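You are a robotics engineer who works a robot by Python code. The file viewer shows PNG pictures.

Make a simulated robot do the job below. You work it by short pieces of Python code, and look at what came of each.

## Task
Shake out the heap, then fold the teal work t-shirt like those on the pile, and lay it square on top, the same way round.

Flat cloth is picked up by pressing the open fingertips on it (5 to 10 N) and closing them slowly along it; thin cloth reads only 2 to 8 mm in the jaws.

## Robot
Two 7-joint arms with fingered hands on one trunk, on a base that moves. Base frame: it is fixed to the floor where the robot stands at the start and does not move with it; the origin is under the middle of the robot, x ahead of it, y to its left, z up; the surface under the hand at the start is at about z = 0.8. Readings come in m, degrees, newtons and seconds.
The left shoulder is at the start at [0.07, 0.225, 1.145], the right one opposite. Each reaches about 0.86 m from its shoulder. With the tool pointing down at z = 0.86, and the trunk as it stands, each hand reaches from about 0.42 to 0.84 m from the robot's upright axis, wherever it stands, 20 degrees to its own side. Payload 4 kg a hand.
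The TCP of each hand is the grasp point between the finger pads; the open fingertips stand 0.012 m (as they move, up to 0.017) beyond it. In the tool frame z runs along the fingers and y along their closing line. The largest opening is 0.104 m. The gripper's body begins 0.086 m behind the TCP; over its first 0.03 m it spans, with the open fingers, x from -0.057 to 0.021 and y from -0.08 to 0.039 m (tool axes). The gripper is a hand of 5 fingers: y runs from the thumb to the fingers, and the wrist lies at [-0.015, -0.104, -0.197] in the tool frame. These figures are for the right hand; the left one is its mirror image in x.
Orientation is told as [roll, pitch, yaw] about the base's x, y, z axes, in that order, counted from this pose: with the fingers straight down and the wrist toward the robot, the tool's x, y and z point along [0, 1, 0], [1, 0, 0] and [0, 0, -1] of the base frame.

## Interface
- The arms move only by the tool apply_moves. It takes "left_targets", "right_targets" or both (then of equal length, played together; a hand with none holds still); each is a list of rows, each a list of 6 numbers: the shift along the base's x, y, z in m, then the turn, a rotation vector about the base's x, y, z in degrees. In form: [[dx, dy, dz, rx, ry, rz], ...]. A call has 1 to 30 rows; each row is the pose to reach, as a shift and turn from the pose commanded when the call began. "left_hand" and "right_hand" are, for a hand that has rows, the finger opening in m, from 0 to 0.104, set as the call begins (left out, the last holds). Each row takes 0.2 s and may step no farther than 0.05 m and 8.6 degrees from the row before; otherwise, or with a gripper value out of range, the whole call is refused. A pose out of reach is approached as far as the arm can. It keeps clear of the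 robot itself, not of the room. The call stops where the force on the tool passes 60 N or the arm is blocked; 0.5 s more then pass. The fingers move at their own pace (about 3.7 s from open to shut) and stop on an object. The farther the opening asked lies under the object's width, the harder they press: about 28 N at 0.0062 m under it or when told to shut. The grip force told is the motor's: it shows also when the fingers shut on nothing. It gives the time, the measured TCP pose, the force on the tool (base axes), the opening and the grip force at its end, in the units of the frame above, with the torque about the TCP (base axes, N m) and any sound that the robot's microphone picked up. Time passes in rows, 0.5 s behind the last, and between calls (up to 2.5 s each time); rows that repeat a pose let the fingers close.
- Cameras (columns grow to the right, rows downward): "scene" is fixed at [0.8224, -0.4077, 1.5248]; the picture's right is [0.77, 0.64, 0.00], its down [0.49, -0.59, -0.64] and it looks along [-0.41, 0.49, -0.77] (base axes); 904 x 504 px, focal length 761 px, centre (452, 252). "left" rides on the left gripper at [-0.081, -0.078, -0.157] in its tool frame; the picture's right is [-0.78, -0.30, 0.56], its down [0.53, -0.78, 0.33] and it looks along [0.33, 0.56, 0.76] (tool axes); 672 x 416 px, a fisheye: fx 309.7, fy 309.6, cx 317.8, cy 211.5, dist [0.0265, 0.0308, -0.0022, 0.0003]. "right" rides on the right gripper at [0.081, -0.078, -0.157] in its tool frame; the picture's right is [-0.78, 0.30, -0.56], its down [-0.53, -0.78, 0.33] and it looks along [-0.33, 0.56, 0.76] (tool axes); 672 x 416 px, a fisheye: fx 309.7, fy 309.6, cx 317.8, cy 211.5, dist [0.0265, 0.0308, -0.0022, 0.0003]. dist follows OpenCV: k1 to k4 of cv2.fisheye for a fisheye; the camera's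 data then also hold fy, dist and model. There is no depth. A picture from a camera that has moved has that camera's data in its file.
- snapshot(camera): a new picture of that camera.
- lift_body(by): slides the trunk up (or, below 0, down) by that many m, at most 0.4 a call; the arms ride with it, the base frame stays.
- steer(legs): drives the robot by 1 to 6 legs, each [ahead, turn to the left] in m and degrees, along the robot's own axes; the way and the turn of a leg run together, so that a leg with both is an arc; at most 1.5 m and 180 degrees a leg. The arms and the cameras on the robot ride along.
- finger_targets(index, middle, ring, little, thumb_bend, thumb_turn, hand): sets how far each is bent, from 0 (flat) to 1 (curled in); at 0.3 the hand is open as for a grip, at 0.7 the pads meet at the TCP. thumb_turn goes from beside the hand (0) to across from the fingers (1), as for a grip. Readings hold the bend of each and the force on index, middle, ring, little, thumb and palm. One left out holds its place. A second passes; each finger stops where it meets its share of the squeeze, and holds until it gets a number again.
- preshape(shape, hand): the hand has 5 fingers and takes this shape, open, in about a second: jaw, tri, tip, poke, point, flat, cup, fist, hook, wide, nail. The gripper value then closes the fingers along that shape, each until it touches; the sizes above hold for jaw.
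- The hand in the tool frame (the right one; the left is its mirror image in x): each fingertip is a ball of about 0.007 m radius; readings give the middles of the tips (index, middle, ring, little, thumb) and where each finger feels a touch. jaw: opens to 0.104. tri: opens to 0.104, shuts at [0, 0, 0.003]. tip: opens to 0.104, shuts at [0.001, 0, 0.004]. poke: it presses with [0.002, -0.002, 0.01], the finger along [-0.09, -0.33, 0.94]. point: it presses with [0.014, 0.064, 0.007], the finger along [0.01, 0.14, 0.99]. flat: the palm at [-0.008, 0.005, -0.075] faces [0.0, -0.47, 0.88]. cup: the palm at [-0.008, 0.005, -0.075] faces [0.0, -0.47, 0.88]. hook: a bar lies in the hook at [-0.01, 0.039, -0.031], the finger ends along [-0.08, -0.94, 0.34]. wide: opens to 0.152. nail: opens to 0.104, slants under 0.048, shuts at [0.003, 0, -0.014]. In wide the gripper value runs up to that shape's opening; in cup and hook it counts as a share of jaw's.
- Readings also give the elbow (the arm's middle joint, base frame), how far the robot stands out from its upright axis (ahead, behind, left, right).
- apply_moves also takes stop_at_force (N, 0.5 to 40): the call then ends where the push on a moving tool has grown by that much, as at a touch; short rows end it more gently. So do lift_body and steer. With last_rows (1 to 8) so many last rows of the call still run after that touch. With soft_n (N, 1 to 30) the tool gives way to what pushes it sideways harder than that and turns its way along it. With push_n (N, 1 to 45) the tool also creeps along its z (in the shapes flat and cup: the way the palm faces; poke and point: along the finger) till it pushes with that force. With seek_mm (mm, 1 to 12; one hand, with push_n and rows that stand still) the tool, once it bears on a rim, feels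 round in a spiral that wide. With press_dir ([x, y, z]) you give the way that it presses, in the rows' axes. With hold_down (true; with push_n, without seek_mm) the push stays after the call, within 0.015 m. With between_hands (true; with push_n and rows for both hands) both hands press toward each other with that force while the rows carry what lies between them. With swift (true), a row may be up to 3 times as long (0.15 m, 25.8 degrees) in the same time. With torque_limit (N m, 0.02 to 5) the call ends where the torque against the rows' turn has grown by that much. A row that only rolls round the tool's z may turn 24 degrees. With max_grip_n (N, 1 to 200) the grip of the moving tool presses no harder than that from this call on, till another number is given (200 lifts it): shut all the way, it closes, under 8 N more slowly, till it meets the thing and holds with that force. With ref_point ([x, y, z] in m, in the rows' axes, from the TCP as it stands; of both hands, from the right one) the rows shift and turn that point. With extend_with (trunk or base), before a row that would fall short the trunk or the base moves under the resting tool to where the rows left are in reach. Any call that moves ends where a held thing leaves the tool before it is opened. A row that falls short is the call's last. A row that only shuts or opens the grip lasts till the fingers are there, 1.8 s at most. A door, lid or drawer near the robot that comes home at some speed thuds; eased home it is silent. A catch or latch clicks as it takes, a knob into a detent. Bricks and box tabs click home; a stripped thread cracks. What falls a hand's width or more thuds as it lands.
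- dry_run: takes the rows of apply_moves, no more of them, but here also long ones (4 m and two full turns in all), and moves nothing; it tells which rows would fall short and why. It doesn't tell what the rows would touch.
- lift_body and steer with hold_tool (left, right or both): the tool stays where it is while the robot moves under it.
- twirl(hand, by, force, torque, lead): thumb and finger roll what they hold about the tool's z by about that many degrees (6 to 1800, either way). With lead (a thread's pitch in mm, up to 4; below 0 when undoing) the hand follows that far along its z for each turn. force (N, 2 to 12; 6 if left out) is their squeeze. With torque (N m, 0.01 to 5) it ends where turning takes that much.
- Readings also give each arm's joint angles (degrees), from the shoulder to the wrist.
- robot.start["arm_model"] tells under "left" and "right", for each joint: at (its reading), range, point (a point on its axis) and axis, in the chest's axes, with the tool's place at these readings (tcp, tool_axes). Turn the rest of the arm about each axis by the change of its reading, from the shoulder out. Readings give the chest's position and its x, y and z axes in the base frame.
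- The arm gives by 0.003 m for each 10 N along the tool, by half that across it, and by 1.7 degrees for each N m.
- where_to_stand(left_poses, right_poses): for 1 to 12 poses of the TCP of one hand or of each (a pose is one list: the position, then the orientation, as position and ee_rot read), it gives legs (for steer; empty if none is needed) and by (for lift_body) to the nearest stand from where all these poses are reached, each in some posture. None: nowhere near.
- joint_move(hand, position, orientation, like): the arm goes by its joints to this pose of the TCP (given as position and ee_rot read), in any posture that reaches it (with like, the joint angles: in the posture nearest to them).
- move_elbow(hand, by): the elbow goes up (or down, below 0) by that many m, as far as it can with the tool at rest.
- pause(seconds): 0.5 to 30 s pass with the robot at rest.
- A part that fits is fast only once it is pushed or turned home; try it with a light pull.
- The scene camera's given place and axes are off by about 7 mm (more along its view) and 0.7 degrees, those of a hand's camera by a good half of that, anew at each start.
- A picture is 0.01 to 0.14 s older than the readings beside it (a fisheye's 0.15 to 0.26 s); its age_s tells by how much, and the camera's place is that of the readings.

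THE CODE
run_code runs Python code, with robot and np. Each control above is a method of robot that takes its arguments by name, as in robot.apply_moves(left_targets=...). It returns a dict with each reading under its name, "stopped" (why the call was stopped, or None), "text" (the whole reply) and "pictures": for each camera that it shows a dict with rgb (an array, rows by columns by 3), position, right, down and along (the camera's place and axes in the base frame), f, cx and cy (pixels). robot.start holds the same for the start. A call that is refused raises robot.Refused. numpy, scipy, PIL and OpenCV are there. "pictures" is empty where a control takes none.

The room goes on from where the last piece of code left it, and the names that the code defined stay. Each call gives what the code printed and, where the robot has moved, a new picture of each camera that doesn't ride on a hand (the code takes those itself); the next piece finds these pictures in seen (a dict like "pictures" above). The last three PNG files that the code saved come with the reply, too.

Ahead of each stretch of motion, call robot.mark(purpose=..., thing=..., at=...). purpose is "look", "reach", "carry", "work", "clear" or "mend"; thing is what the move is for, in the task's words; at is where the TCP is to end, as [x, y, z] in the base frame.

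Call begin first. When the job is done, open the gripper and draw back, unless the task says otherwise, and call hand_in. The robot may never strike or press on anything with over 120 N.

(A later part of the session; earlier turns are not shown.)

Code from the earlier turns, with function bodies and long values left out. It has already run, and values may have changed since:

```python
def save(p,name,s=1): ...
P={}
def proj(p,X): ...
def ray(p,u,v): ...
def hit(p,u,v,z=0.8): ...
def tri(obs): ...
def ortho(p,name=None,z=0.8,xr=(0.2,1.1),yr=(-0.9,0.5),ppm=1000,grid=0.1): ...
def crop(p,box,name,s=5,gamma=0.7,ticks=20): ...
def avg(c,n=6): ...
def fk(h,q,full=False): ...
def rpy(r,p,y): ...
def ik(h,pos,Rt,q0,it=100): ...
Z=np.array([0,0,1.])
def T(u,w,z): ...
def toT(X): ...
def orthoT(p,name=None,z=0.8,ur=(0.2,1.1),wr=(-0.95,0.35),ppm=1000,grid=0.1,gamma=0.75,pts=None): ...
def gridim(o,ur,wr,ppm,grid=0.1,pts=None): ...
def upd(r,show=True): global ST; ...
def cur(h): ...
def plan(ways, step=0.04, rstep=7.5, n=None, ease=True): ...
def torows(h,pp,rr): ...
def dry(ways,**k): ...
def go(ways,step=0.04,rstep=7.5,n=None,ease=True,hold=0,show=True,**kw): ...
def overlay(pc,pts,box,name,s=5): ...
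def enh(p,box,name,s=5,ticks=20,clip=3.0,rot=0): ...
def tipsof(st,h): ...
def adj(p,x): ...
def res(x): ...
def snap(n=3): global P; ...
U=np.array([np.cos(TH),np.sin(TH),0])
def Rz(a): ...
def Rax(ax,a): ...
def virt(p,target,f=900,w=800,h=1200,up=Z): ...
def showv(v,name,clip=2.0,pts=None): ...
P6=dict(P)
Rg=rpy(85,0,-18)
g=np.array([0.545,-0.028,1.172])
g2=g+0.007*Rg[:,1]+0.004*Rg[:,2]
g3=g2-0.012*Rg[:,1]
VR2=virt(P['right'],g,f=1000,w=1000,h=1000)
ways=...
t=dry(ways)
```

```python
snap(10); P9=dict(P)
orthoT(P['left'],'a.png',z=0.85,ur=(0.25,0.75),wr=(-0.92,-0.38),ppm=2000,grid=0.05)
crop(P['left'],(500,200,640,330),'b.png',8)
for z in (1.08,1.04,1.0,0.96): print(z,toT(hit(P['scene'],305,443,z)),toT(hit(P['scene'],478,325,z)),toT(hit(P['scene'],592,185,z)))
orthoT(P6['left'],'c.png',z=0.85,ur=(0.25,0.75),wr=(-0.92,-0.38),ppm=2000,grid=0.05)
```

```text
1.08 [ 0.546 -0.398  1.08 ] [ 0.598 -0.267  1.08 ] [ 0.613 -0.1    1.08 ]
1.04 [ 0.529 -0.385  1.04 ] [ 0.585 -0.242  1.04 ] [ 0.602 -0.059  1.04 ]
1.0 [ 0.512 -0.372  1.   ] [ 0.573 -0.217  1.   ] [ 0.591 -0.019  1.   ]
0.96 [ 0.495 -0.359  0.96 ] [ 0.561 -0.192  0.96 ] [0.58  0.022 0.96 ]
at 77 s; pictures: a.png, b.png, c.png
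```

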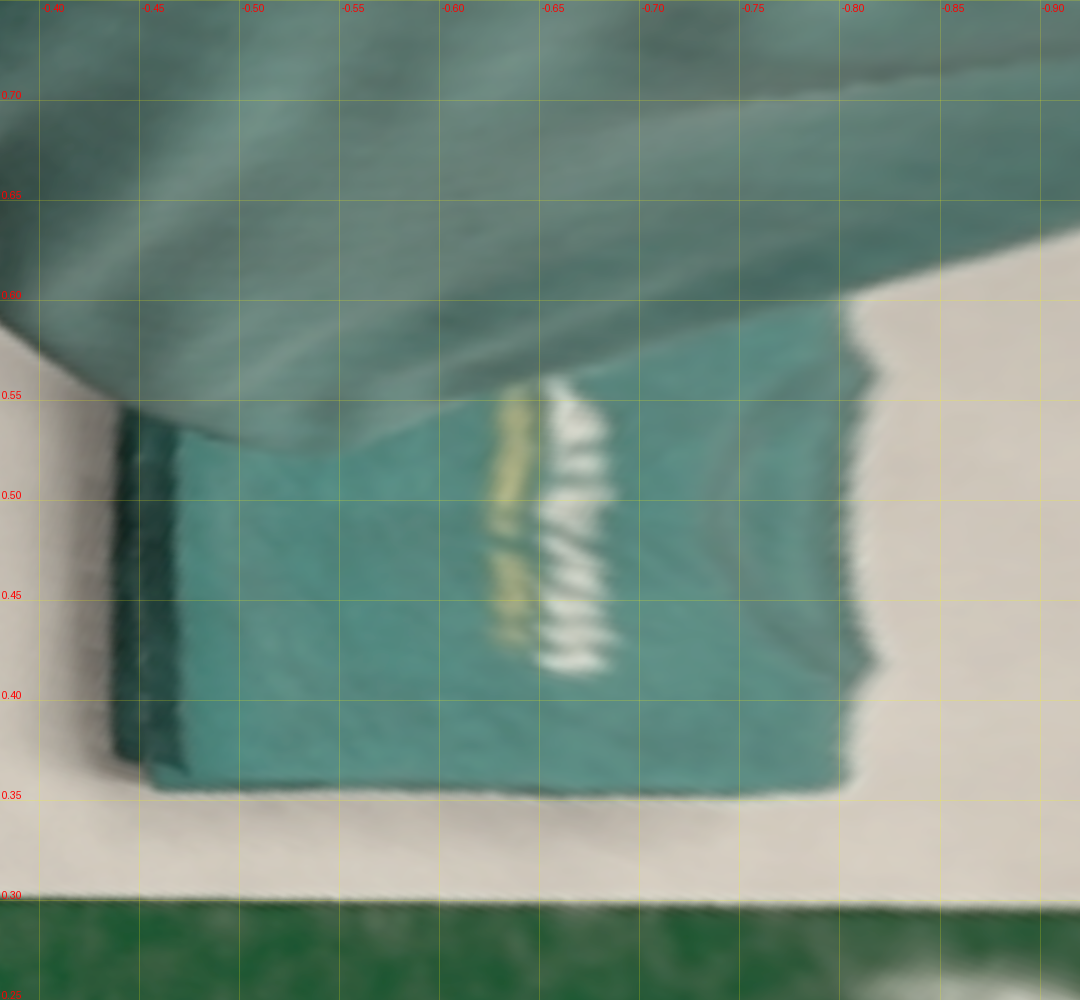

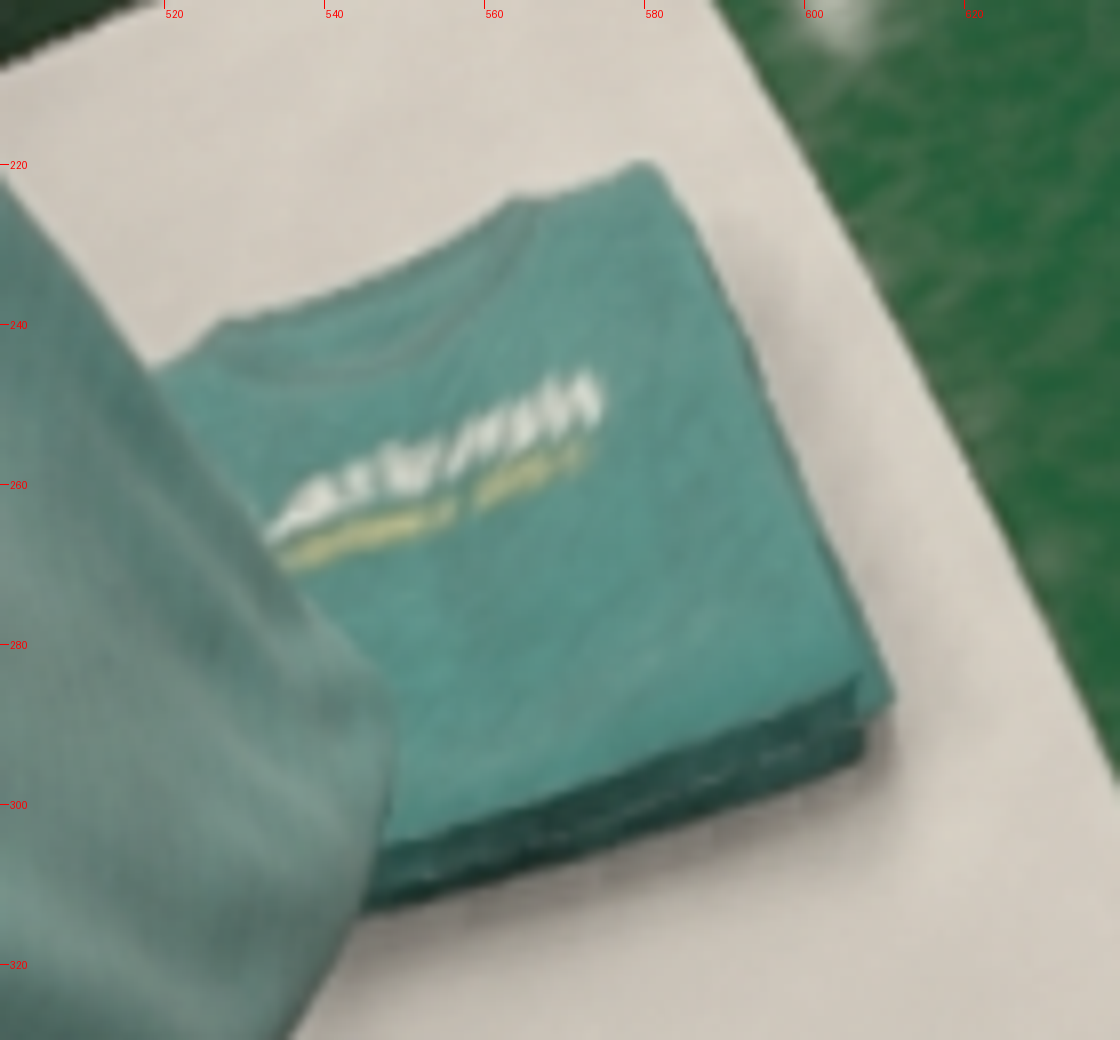

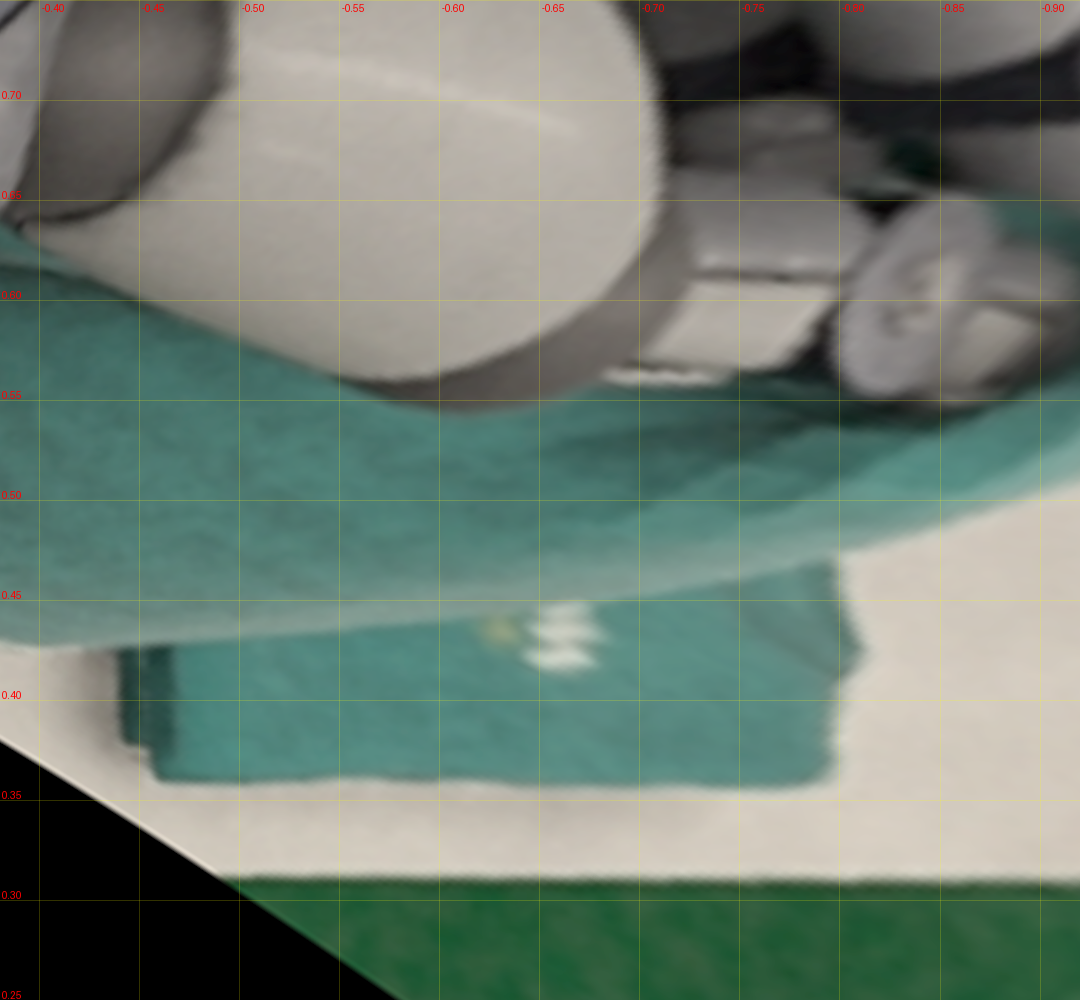

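```python
ways={'left':[(T(0.58,0.075,1.47),rpy(-10,-40,20))],
      'right':[(T(0.58,-0.345,1.47),rpy(25,-40,15))]}
t=dry(ways)
if t.startswith('every'):
    robot.mark(purpose='work',thing='teal t-shirt: shake it out',at=list(T(0.58,-0.345,1.47)))
    go(ways,step=0.035,show=False)
    sh=[(0.04,0.08),(0.08,0.12),(0.03,0.02),(-0.02,-0.04),(0.04,0.07),(0.08,0.12),(0.03,0.02),(-0.02,-0.04),(0.0,-0.01),(0,0),(0,0)]
    rows=[list(a*U+b*Z)+[0,0,0] for a,b in sh]
    print(robot.dry_run(left_targets=rows,right_targets=rows)['text'][:100])
    upd(robot.apply_moves(left_targets=rows,right_targets=rows,swift=True))
    snap(3); save(P['left'],'a.png',2); save(P['right'],'b.png',2)
```

```text
11 rows: every row is in reach
left fingertips at the last pose, as now bent (base frame): [[0.565, 0.172, 1.47], [0.558, 0.188, 1.466], [0.551, 0.203, 1.465], [0.54, 0.217, 1.474], [0.554, 0.175, 1.462]]
right fingertips at the last pose, as now bent (base frame): [[0.637, -0.228, 1.474], [0.641, -0.243, 1.464], [0.645, -0.259, 1.461], [0.648, -0.278, 1.466], [0.63, -0.235, 1.466]]
every row is in reach
left fingertips at the last pose, as now bent (base frame): [[0.565, 0.172, 1.
t 83.8 stopped None
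left [0.5564, 0.1761, 1.4701] [-10.2, -40.2, 20.2] F [-1.0, 0.8, 0.8] w 0.0 gf 28.0 q [  79.   38.  -51.  129.   19. -108.   70.] ff [0.1, 0.1, 0.0, 0.0, 0.0, 0.0]
right [0.6311, -0.2373, 1.471] [25.3, -39.9, 14.8] F [0.5, -1.8, 0.1] w 0.0 gf 28.3 q [ 99.  68. -82. 100. 102. -25.  14.] ff [0.0, 0.0, 0.0, 0.0, 0.0, 0.0]
base [-0.0014, -0.0007, 0.1] chest [0.0007, 0.0001, 1.4256]
at 87 s; pictures: scene, a.png, b.png
```

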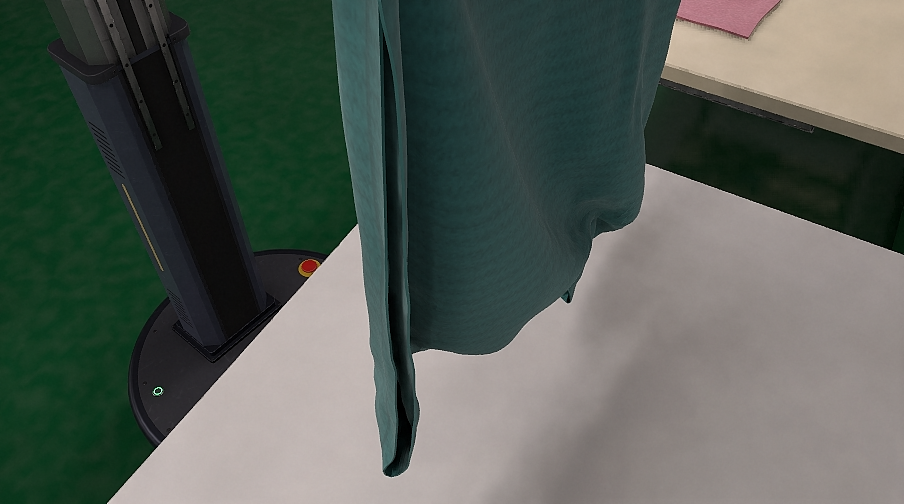

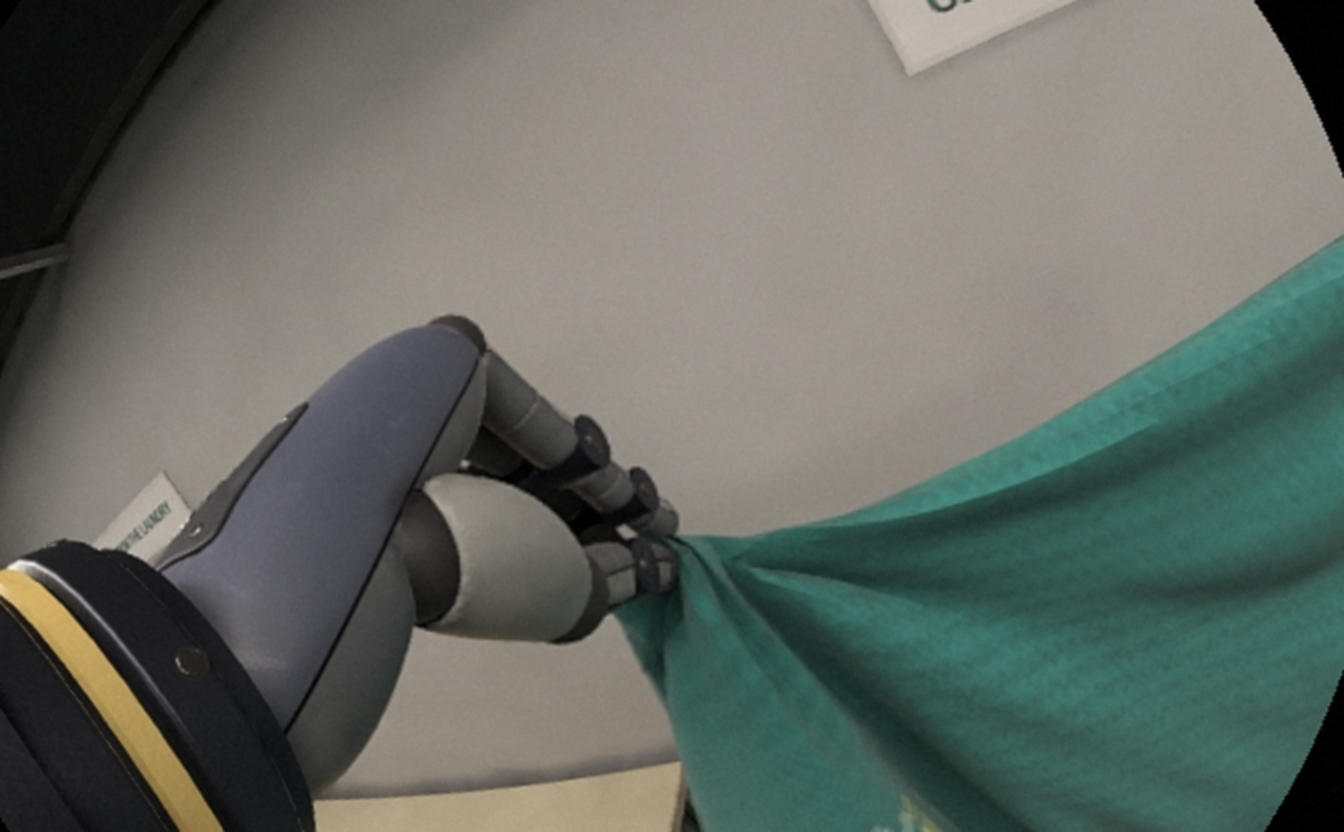

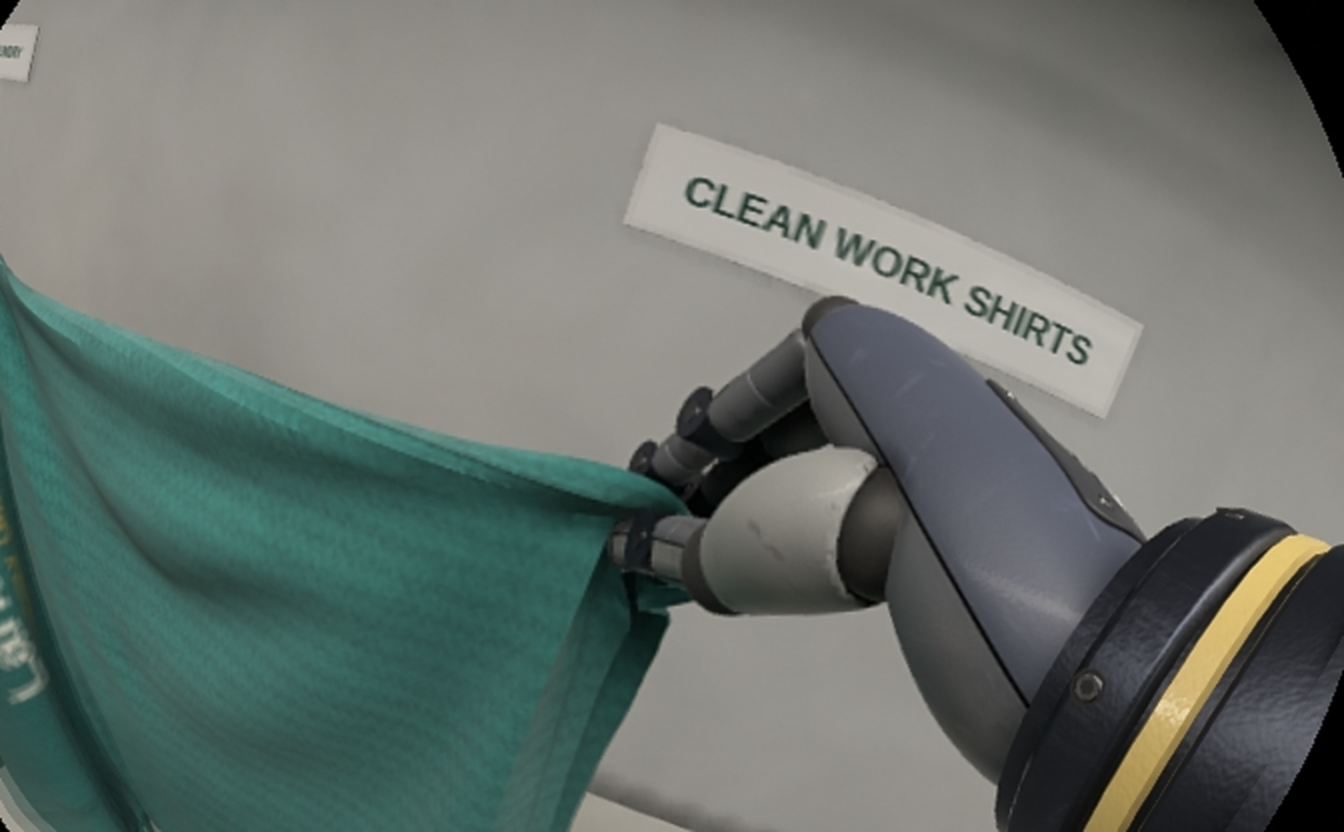

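```python
wl,wr=0.04,-0.385
path=[(0.72,1.47,-50),(0.81,1.40,-55),(0.78,1.27,-50),(0.58,1.04,-30),(0.42,0.90,-14),(0.345,0.845,-8)]
ways={'left':[(T(u,wl,z),rpy(-5,p,15)) for u,z,p in path],
      'right':[(T(u,wr,z),rpy(15 if z>1 else 5,p,12)) for u,z,p in path]}
t=dry(ways,step=0.045)
```

```text
24 rows: every row is in reach
left fingertips at the last pose, as now bent (base frame): [[0.34, 0.096, 0.841], [0.332, 0.113, 0.84], [0.327, 0.127, 0.841], [0.322, 0.143, 0.853], [0.326, 0.1, 0.84]]
right fingertips at the last pose, as now bent (base frame): [[0.415, -0.309, 0.841], [0.414, -0.329, 0.839], [0.414, -0.345, 0.842], [0.417, -0.36, 0.853], [0.405, -0.317, 0.84]]
at 88 s; pictures: scene
```

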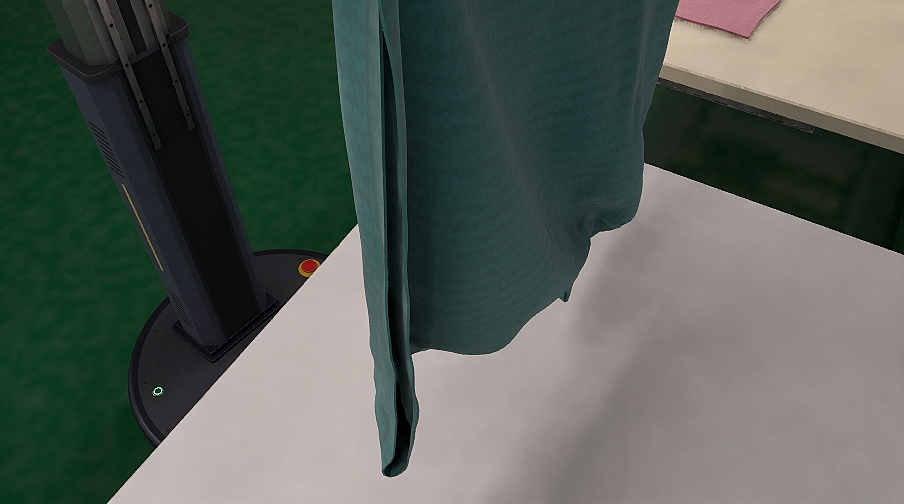

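```python
path=[(0.72,1.47,-50),(0.815,1.40,-55),(0.785,1.27,-50),(0.55,1.04,-30),(0.41,0.91,-14),(0.34,0.85,-8)]
ways={'left':[(T(u,wl,z),rpy(-5,p,15)) for u,z,p in path],
      'right':[(T(u,wr,z),rpy(15 if z>1 else 5,p,12)) for u,z,p in path]}
t=dry(ways,step=0.045)
if t.startswith('every'):
    robot.mark(purpose='work',thing='teal t-shirt: lay it flat, face down',at=list(T(0.34,wr,0.85)))
    go(ways,step=0.045,hold=1)
    snap(3); save(P['left'],'a.png',2); save(P['right'],'b.png',2); orthoT(P['scene'],'c.png',z=0.805,ur=(0.15,1.1),wr=(-0.55,0.4),ppm=1200)
```

```text
24 rows: every row is in reach
left fingertips at the last pose, as now bent (base frame): [[0.335, 0.095, 0.846], [0.327, 0.112, 0.845], [0.322, 0.126, 0.846], [0.317, 0.142, 0.858], [0.321, 0.099, 0.845]]
right fingertips at the last pose, as now bent (base frame): [[0.41, -0.31, 0.846], [0.409, -0.33, 0.844], [0.409, -0.345, 0.847], [0.412, -0.361, 0.858], [0.4, -0.318, 0.845]]
t 94.4 stopped None
left [0.3286, 0.1005, 0.8493] [-4.9, -7.9, 15.1] F [0.2, -1.3, 0.1] w 0.0 gf 27.8 q [ 14.  32. -85. 102. -30. -77. 110.] ff [0.0, 0.1, 0.0, 0.1, 0.0, 0.0]
right [0.4037, -0.3176, 0.8492] [5.0, -8.1, 12.0] F [0.4, 0.5, 1.6] w 0.0 gf 27.5 q [ 34.  62. -98.  92. 133.  24. -52.] ff [0.1, 0.0, 0.0, 0.1, 0.0, 0.0]
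base [-0.0014, -0.0007, 0.1] chest [0.0002, -0.0001, 1.4248]
["left joints allow a turn about the tool's z of: [340.0, -130.0]", "right joints allow a turn about the tool's z of: [30.0, -10.0]"]
at 97 s; pictures: scene, a.png, b.png, c.png
```

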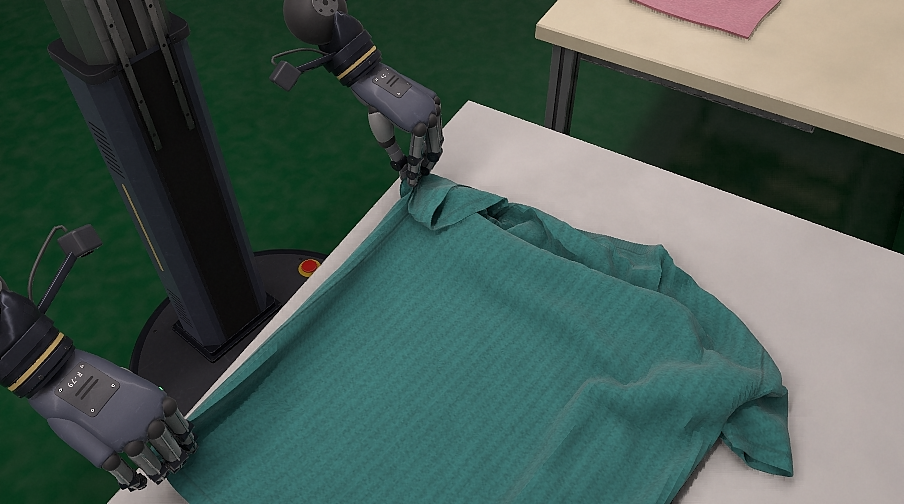

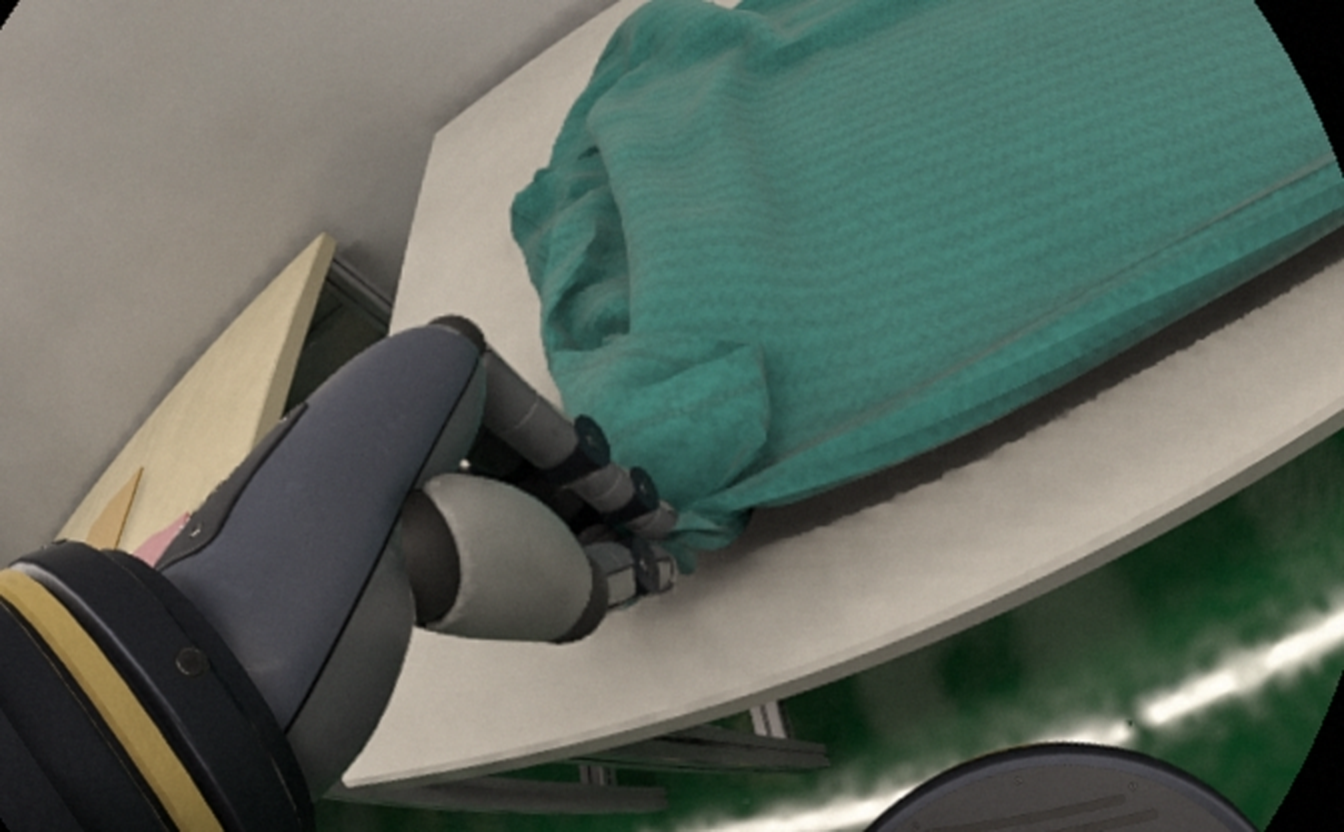

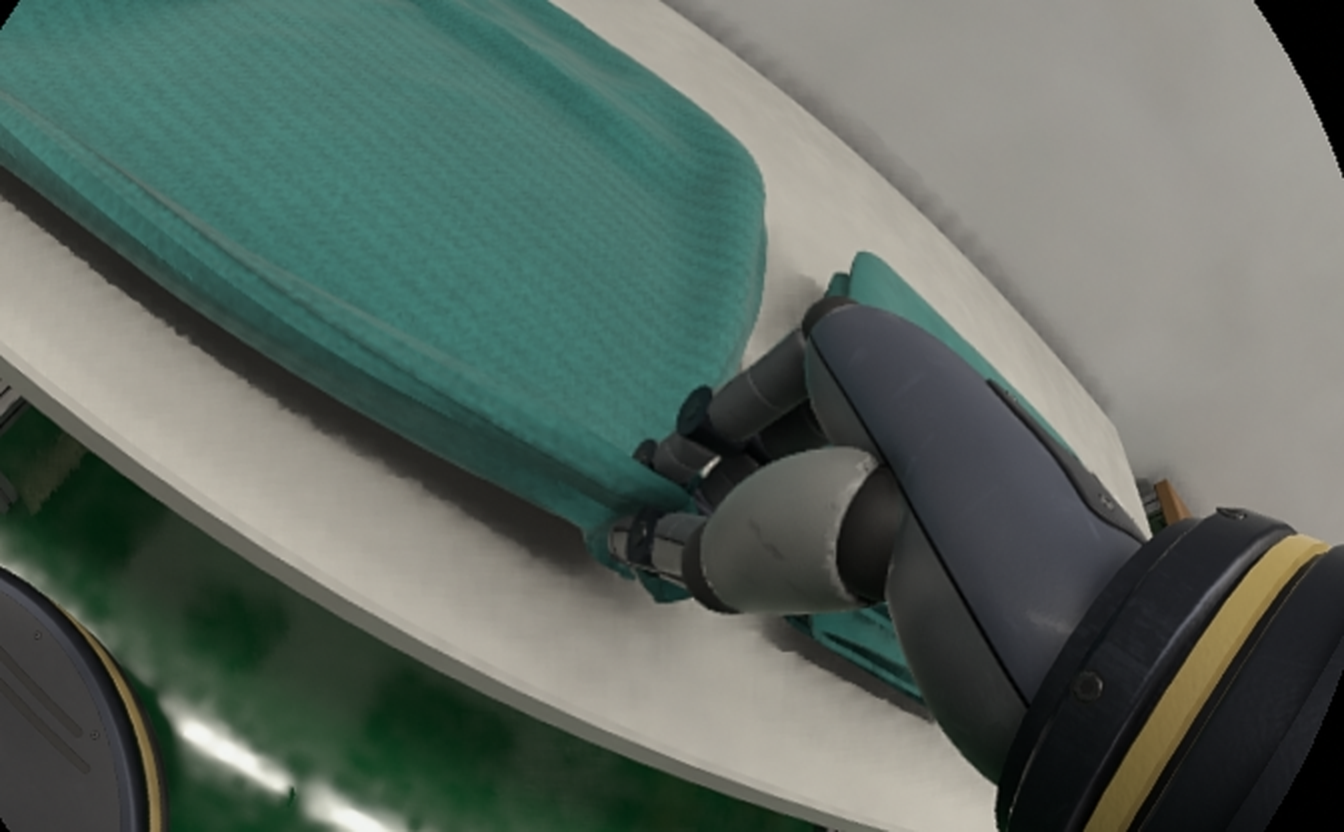

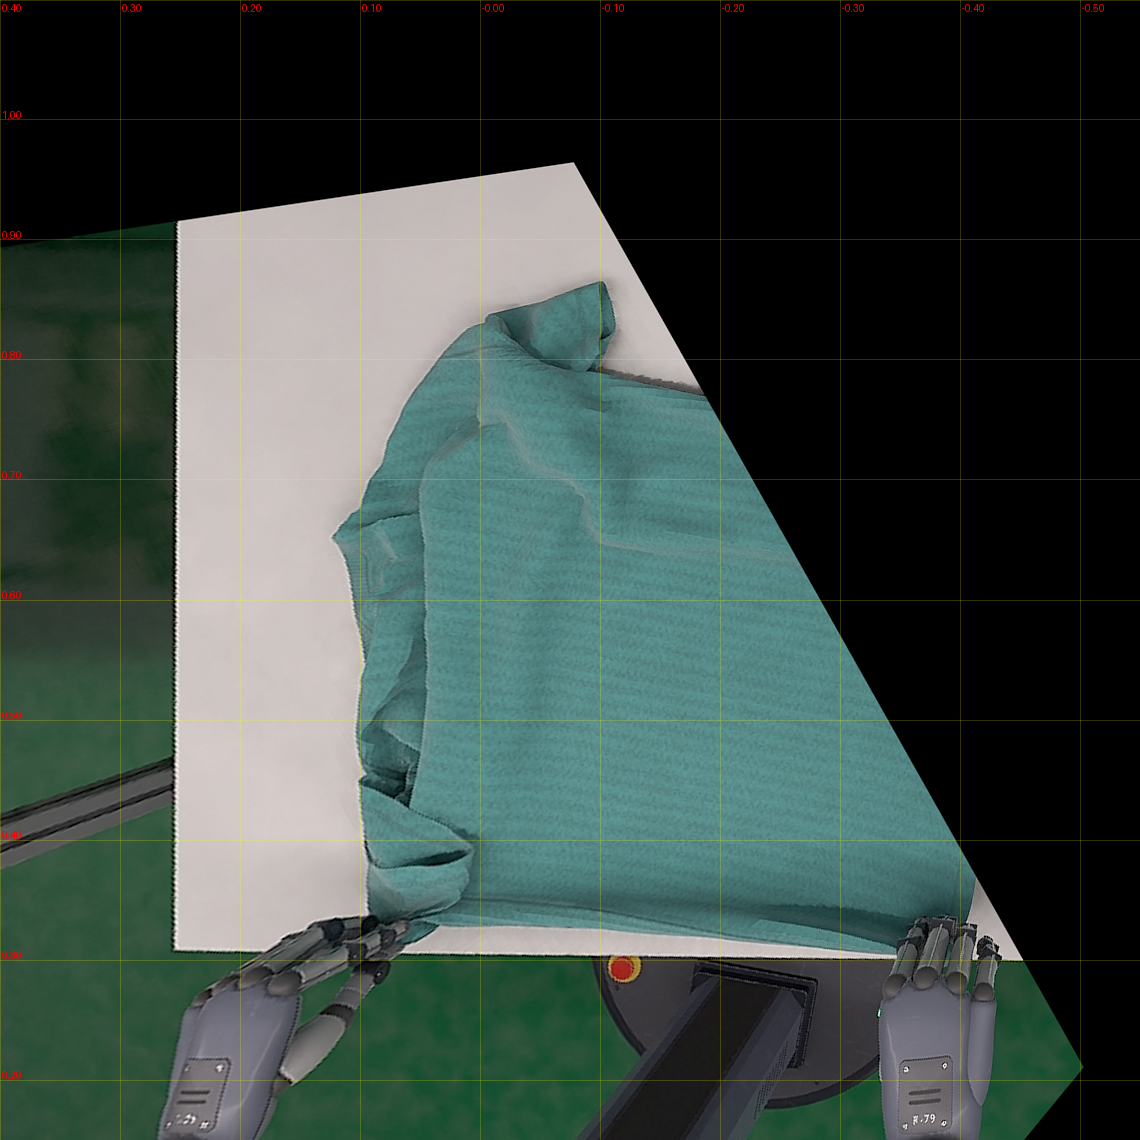

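```python
snap(8); P10=dict(P)
enh(P['scene'],(385,155,685,315),'a.png',5,clip=2)
enh(P['left'],(240,60,420,300),'b.png',5,clip=2)
orthoT(P['right'],'c.png',z=0.805,ur=(0.25,1.0),wr=(-0.6,0.1),ppm=1200)
```

```text
at 99 s; pictures: a.png, b.png, c.png
```

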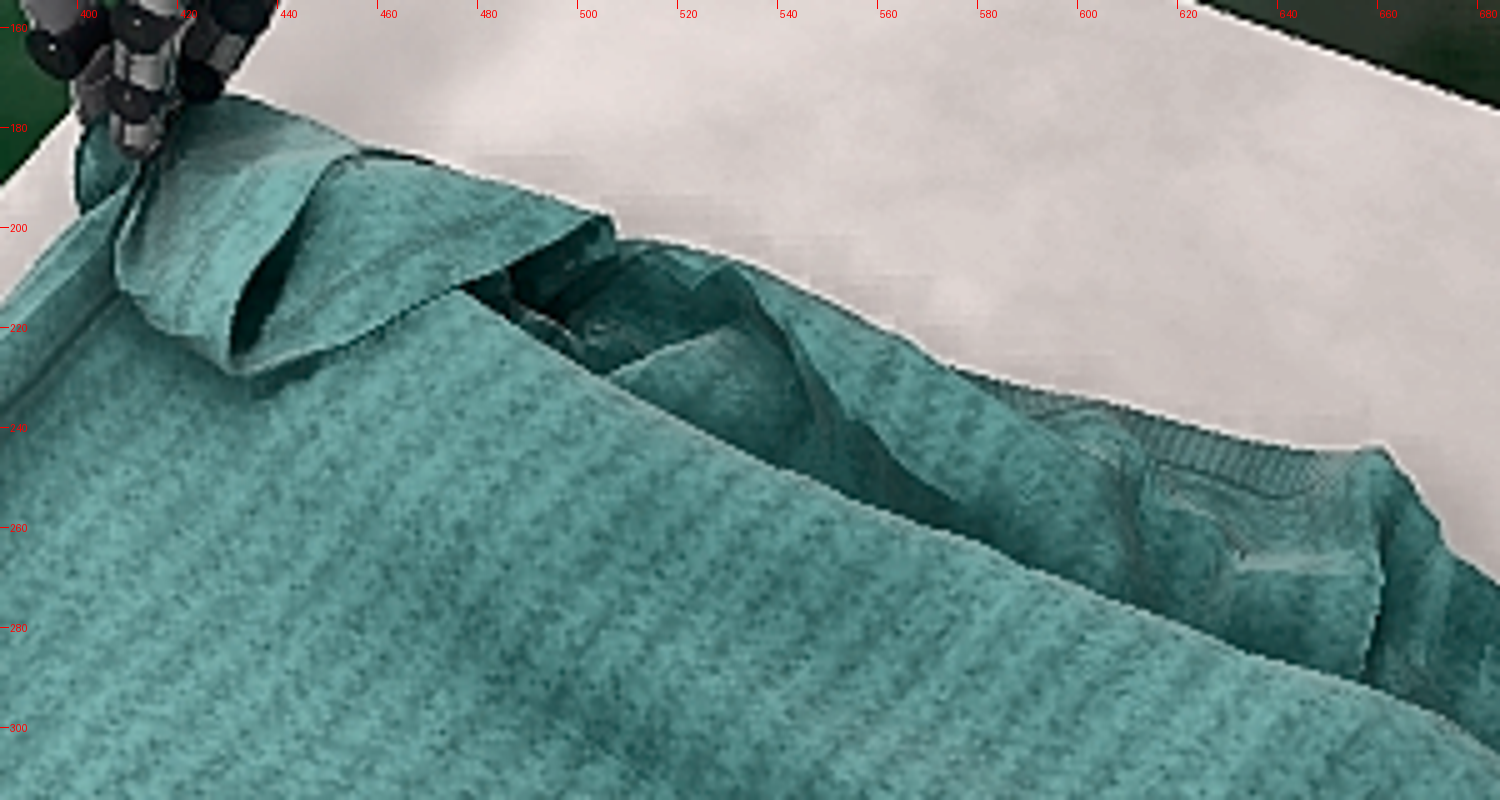

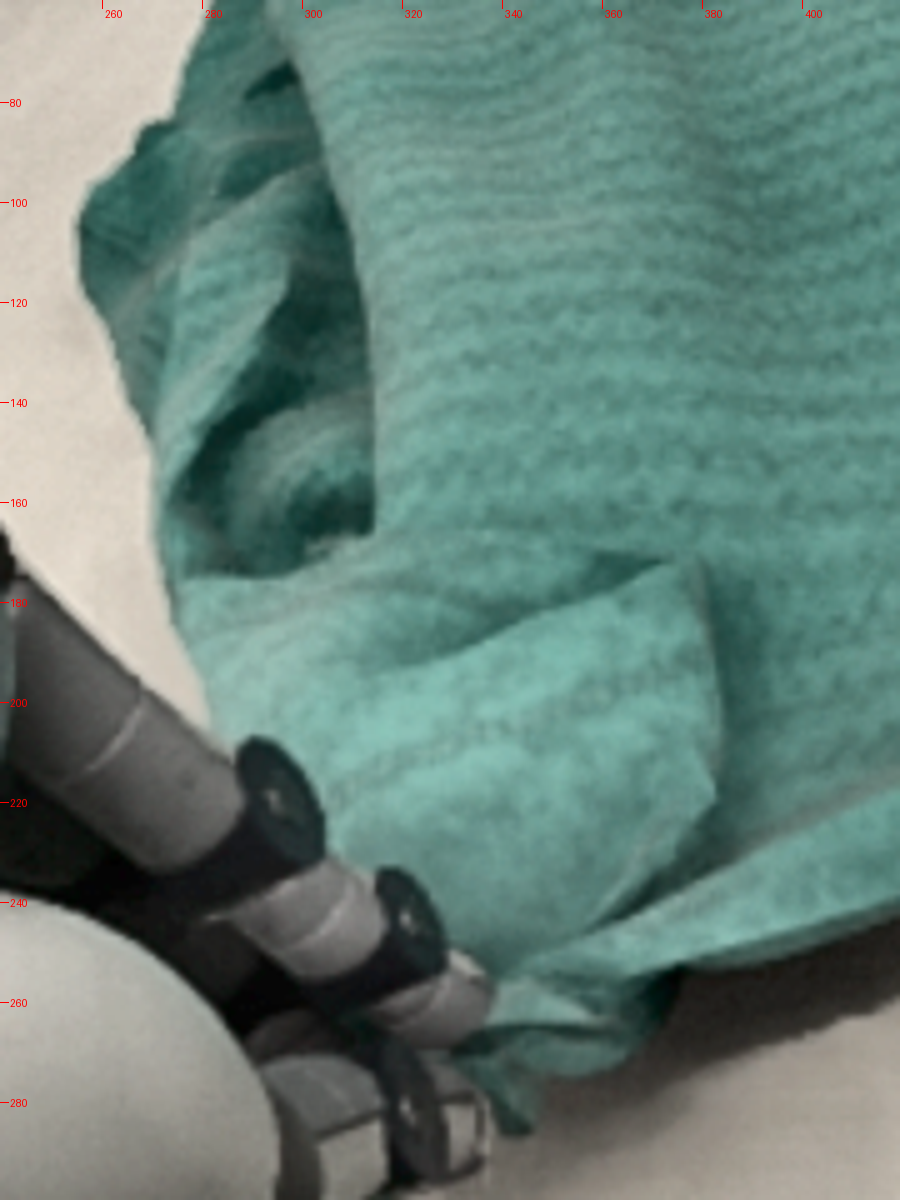

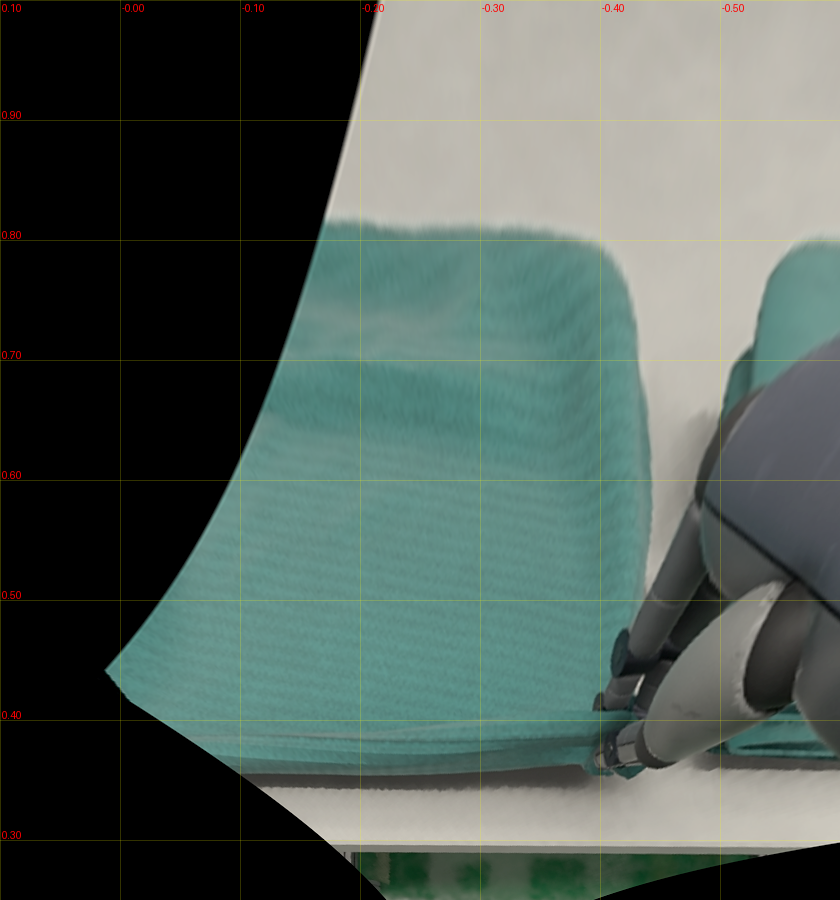

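```python
robot.mark(purpose='clear',thing='gathered armhole of the teal t-shirt',at=list(T(0.39,0.12,0.95)))
go({'left':[(T(0.345,0.045,0.83),rpy(0,0,12))]},n=2,show=False)
upd(robot.apply_moves(left_targets=[[0,0,0,0,0,0]],left_hand=0.05),False)
go({'left':[(T(0.35,0.055,0.89),rpy(0,0,5)),(T(0.39,0.12,0.96),rpy(0,0,-10))]},step=0.035)
snap(6)
enh(P['scene'],(370,135,670,315),'a.png',5,clip=2); save(P['left'],'b.png',2)
```

```text
t 103.0 stopped None
left [0.3621, 0.1868, 0.9601] [0.1, 0.1, -9.9] F [0.8, 0.0, -0.3] w 0.0502 gf 0.0 q [ 30.  58. -83. 126.  -1. -61.  79.] ff [0.0, 0.0, 0.1, 0.0, 0.0, 0.0]
right [0.4033, -0.3179, 0.8494] [5.0, -8.0, 12.0] F [0.4, 0.6, 1.4] w 0.0 gf 28.1 q [ 34.  62. -98.  92. 133.  24. -52.] ff [0.1, 0.1, 0.0, 0.0, 0.0, 0.1]
base [-0.0014, -0.0007, 0.1] chest [0.0001, 0.0, 1.4251]
["left joints allow a turn about the tool's z of: [60.0, -70.0]"]
at 103 s; pictures: scene, a.png, b.png
```

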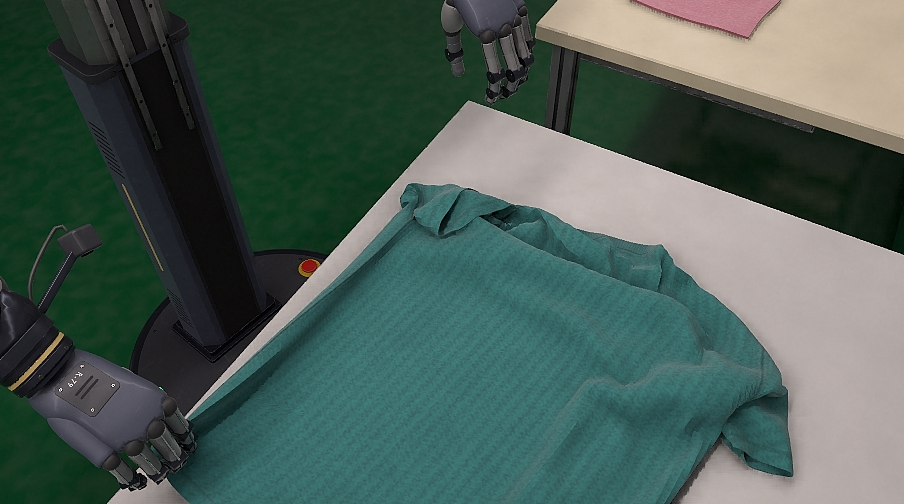

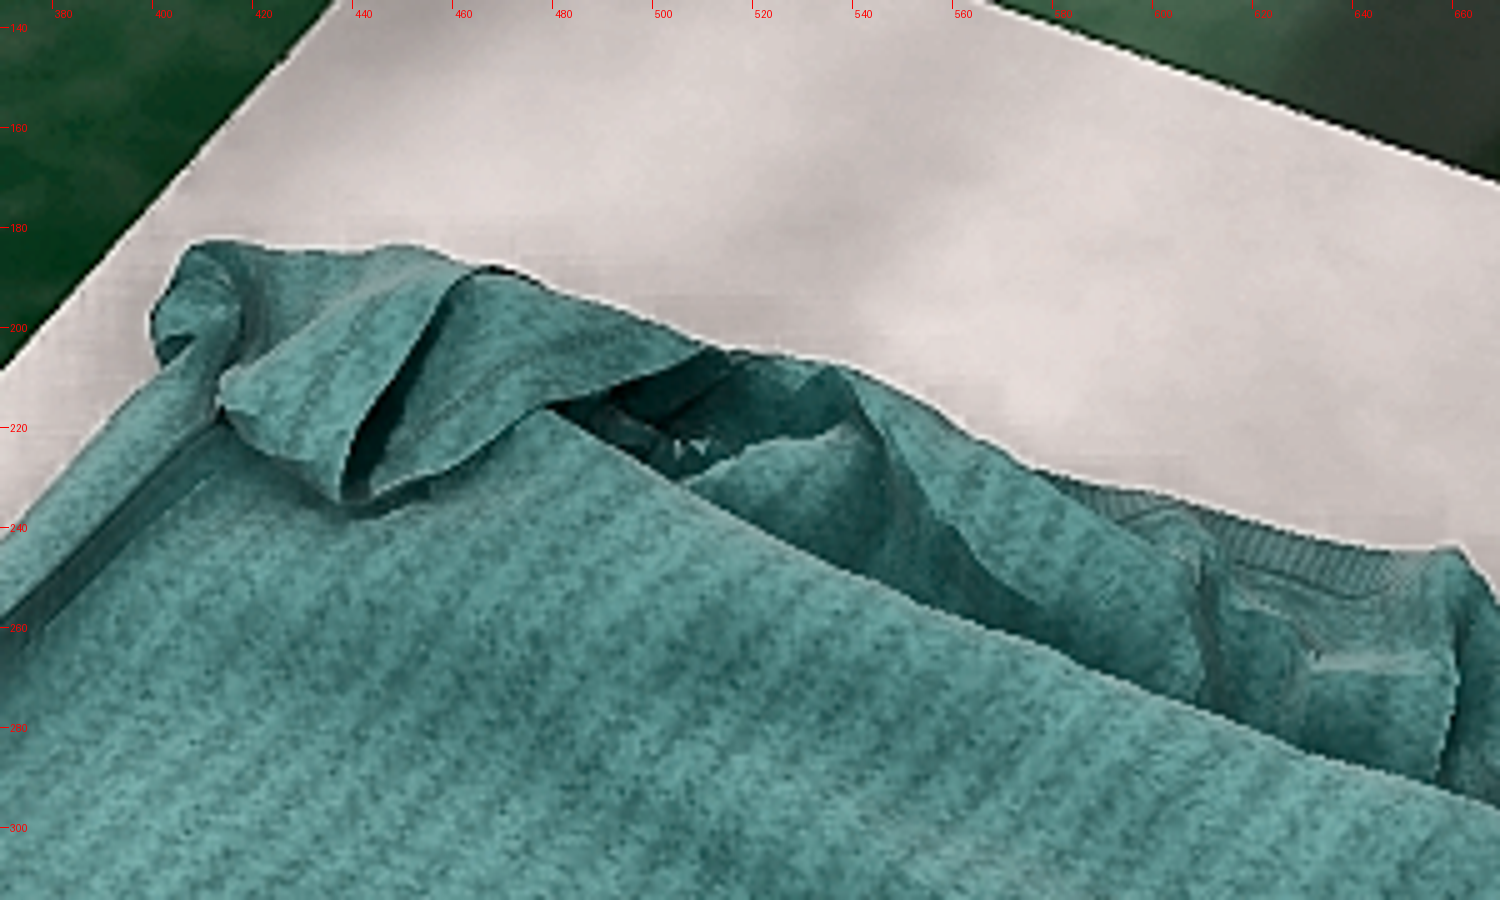

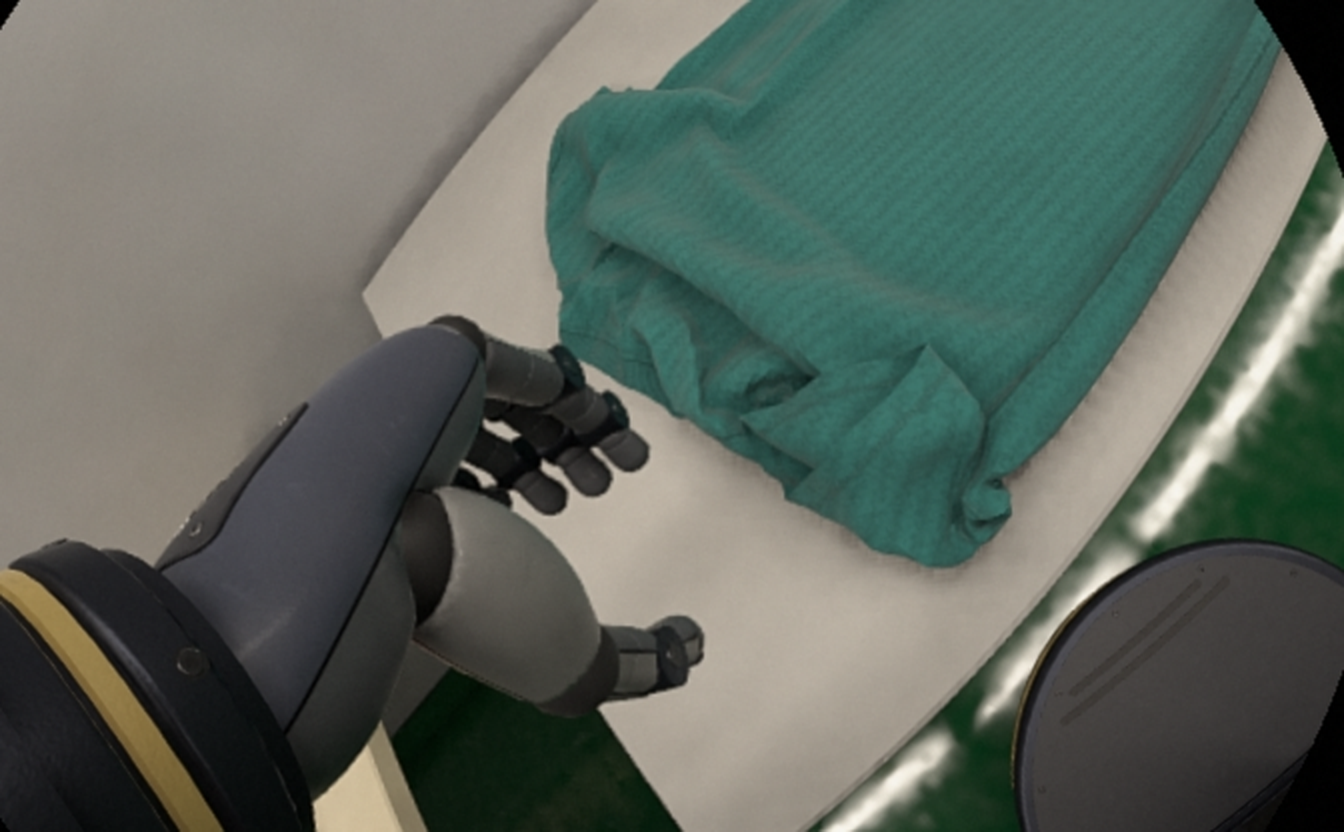

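```python
P11=dict(P)
enh(P['left'],(270,120,530,300),'a.png',5.5,clip=2)
orthoT(P['left'],'b.png',z=0.82,ur=(0.3,0.72),wr=(-0.1,0.2),ppm=3000,grid=0.05)
S_,L_=P['scene'],P['left']
for n,(a,b) in dict(cuffA=((438,233),(463,173)),cuffB=((511,205),(371,209)),cuffC=((465,189),(393,248)),neck=((660,244),(280,168))).items():
    X,e=tri([(S_,*a),(L_,*b)]); print(n,toT(X),np.round(e,4))
```

```text
cuffA [ 0.414 -0.015  0.83 ] [0.001 0.001]
cuffB [0.471 0.072 0.83 ] [0.001 0.001]
cuffC [0.412 0.079 0.83 ] [0.012 0.012]
neck [0.652 0.112 0.816] [0. 0.]
at 103 s; pictures: a.png, b.png
```

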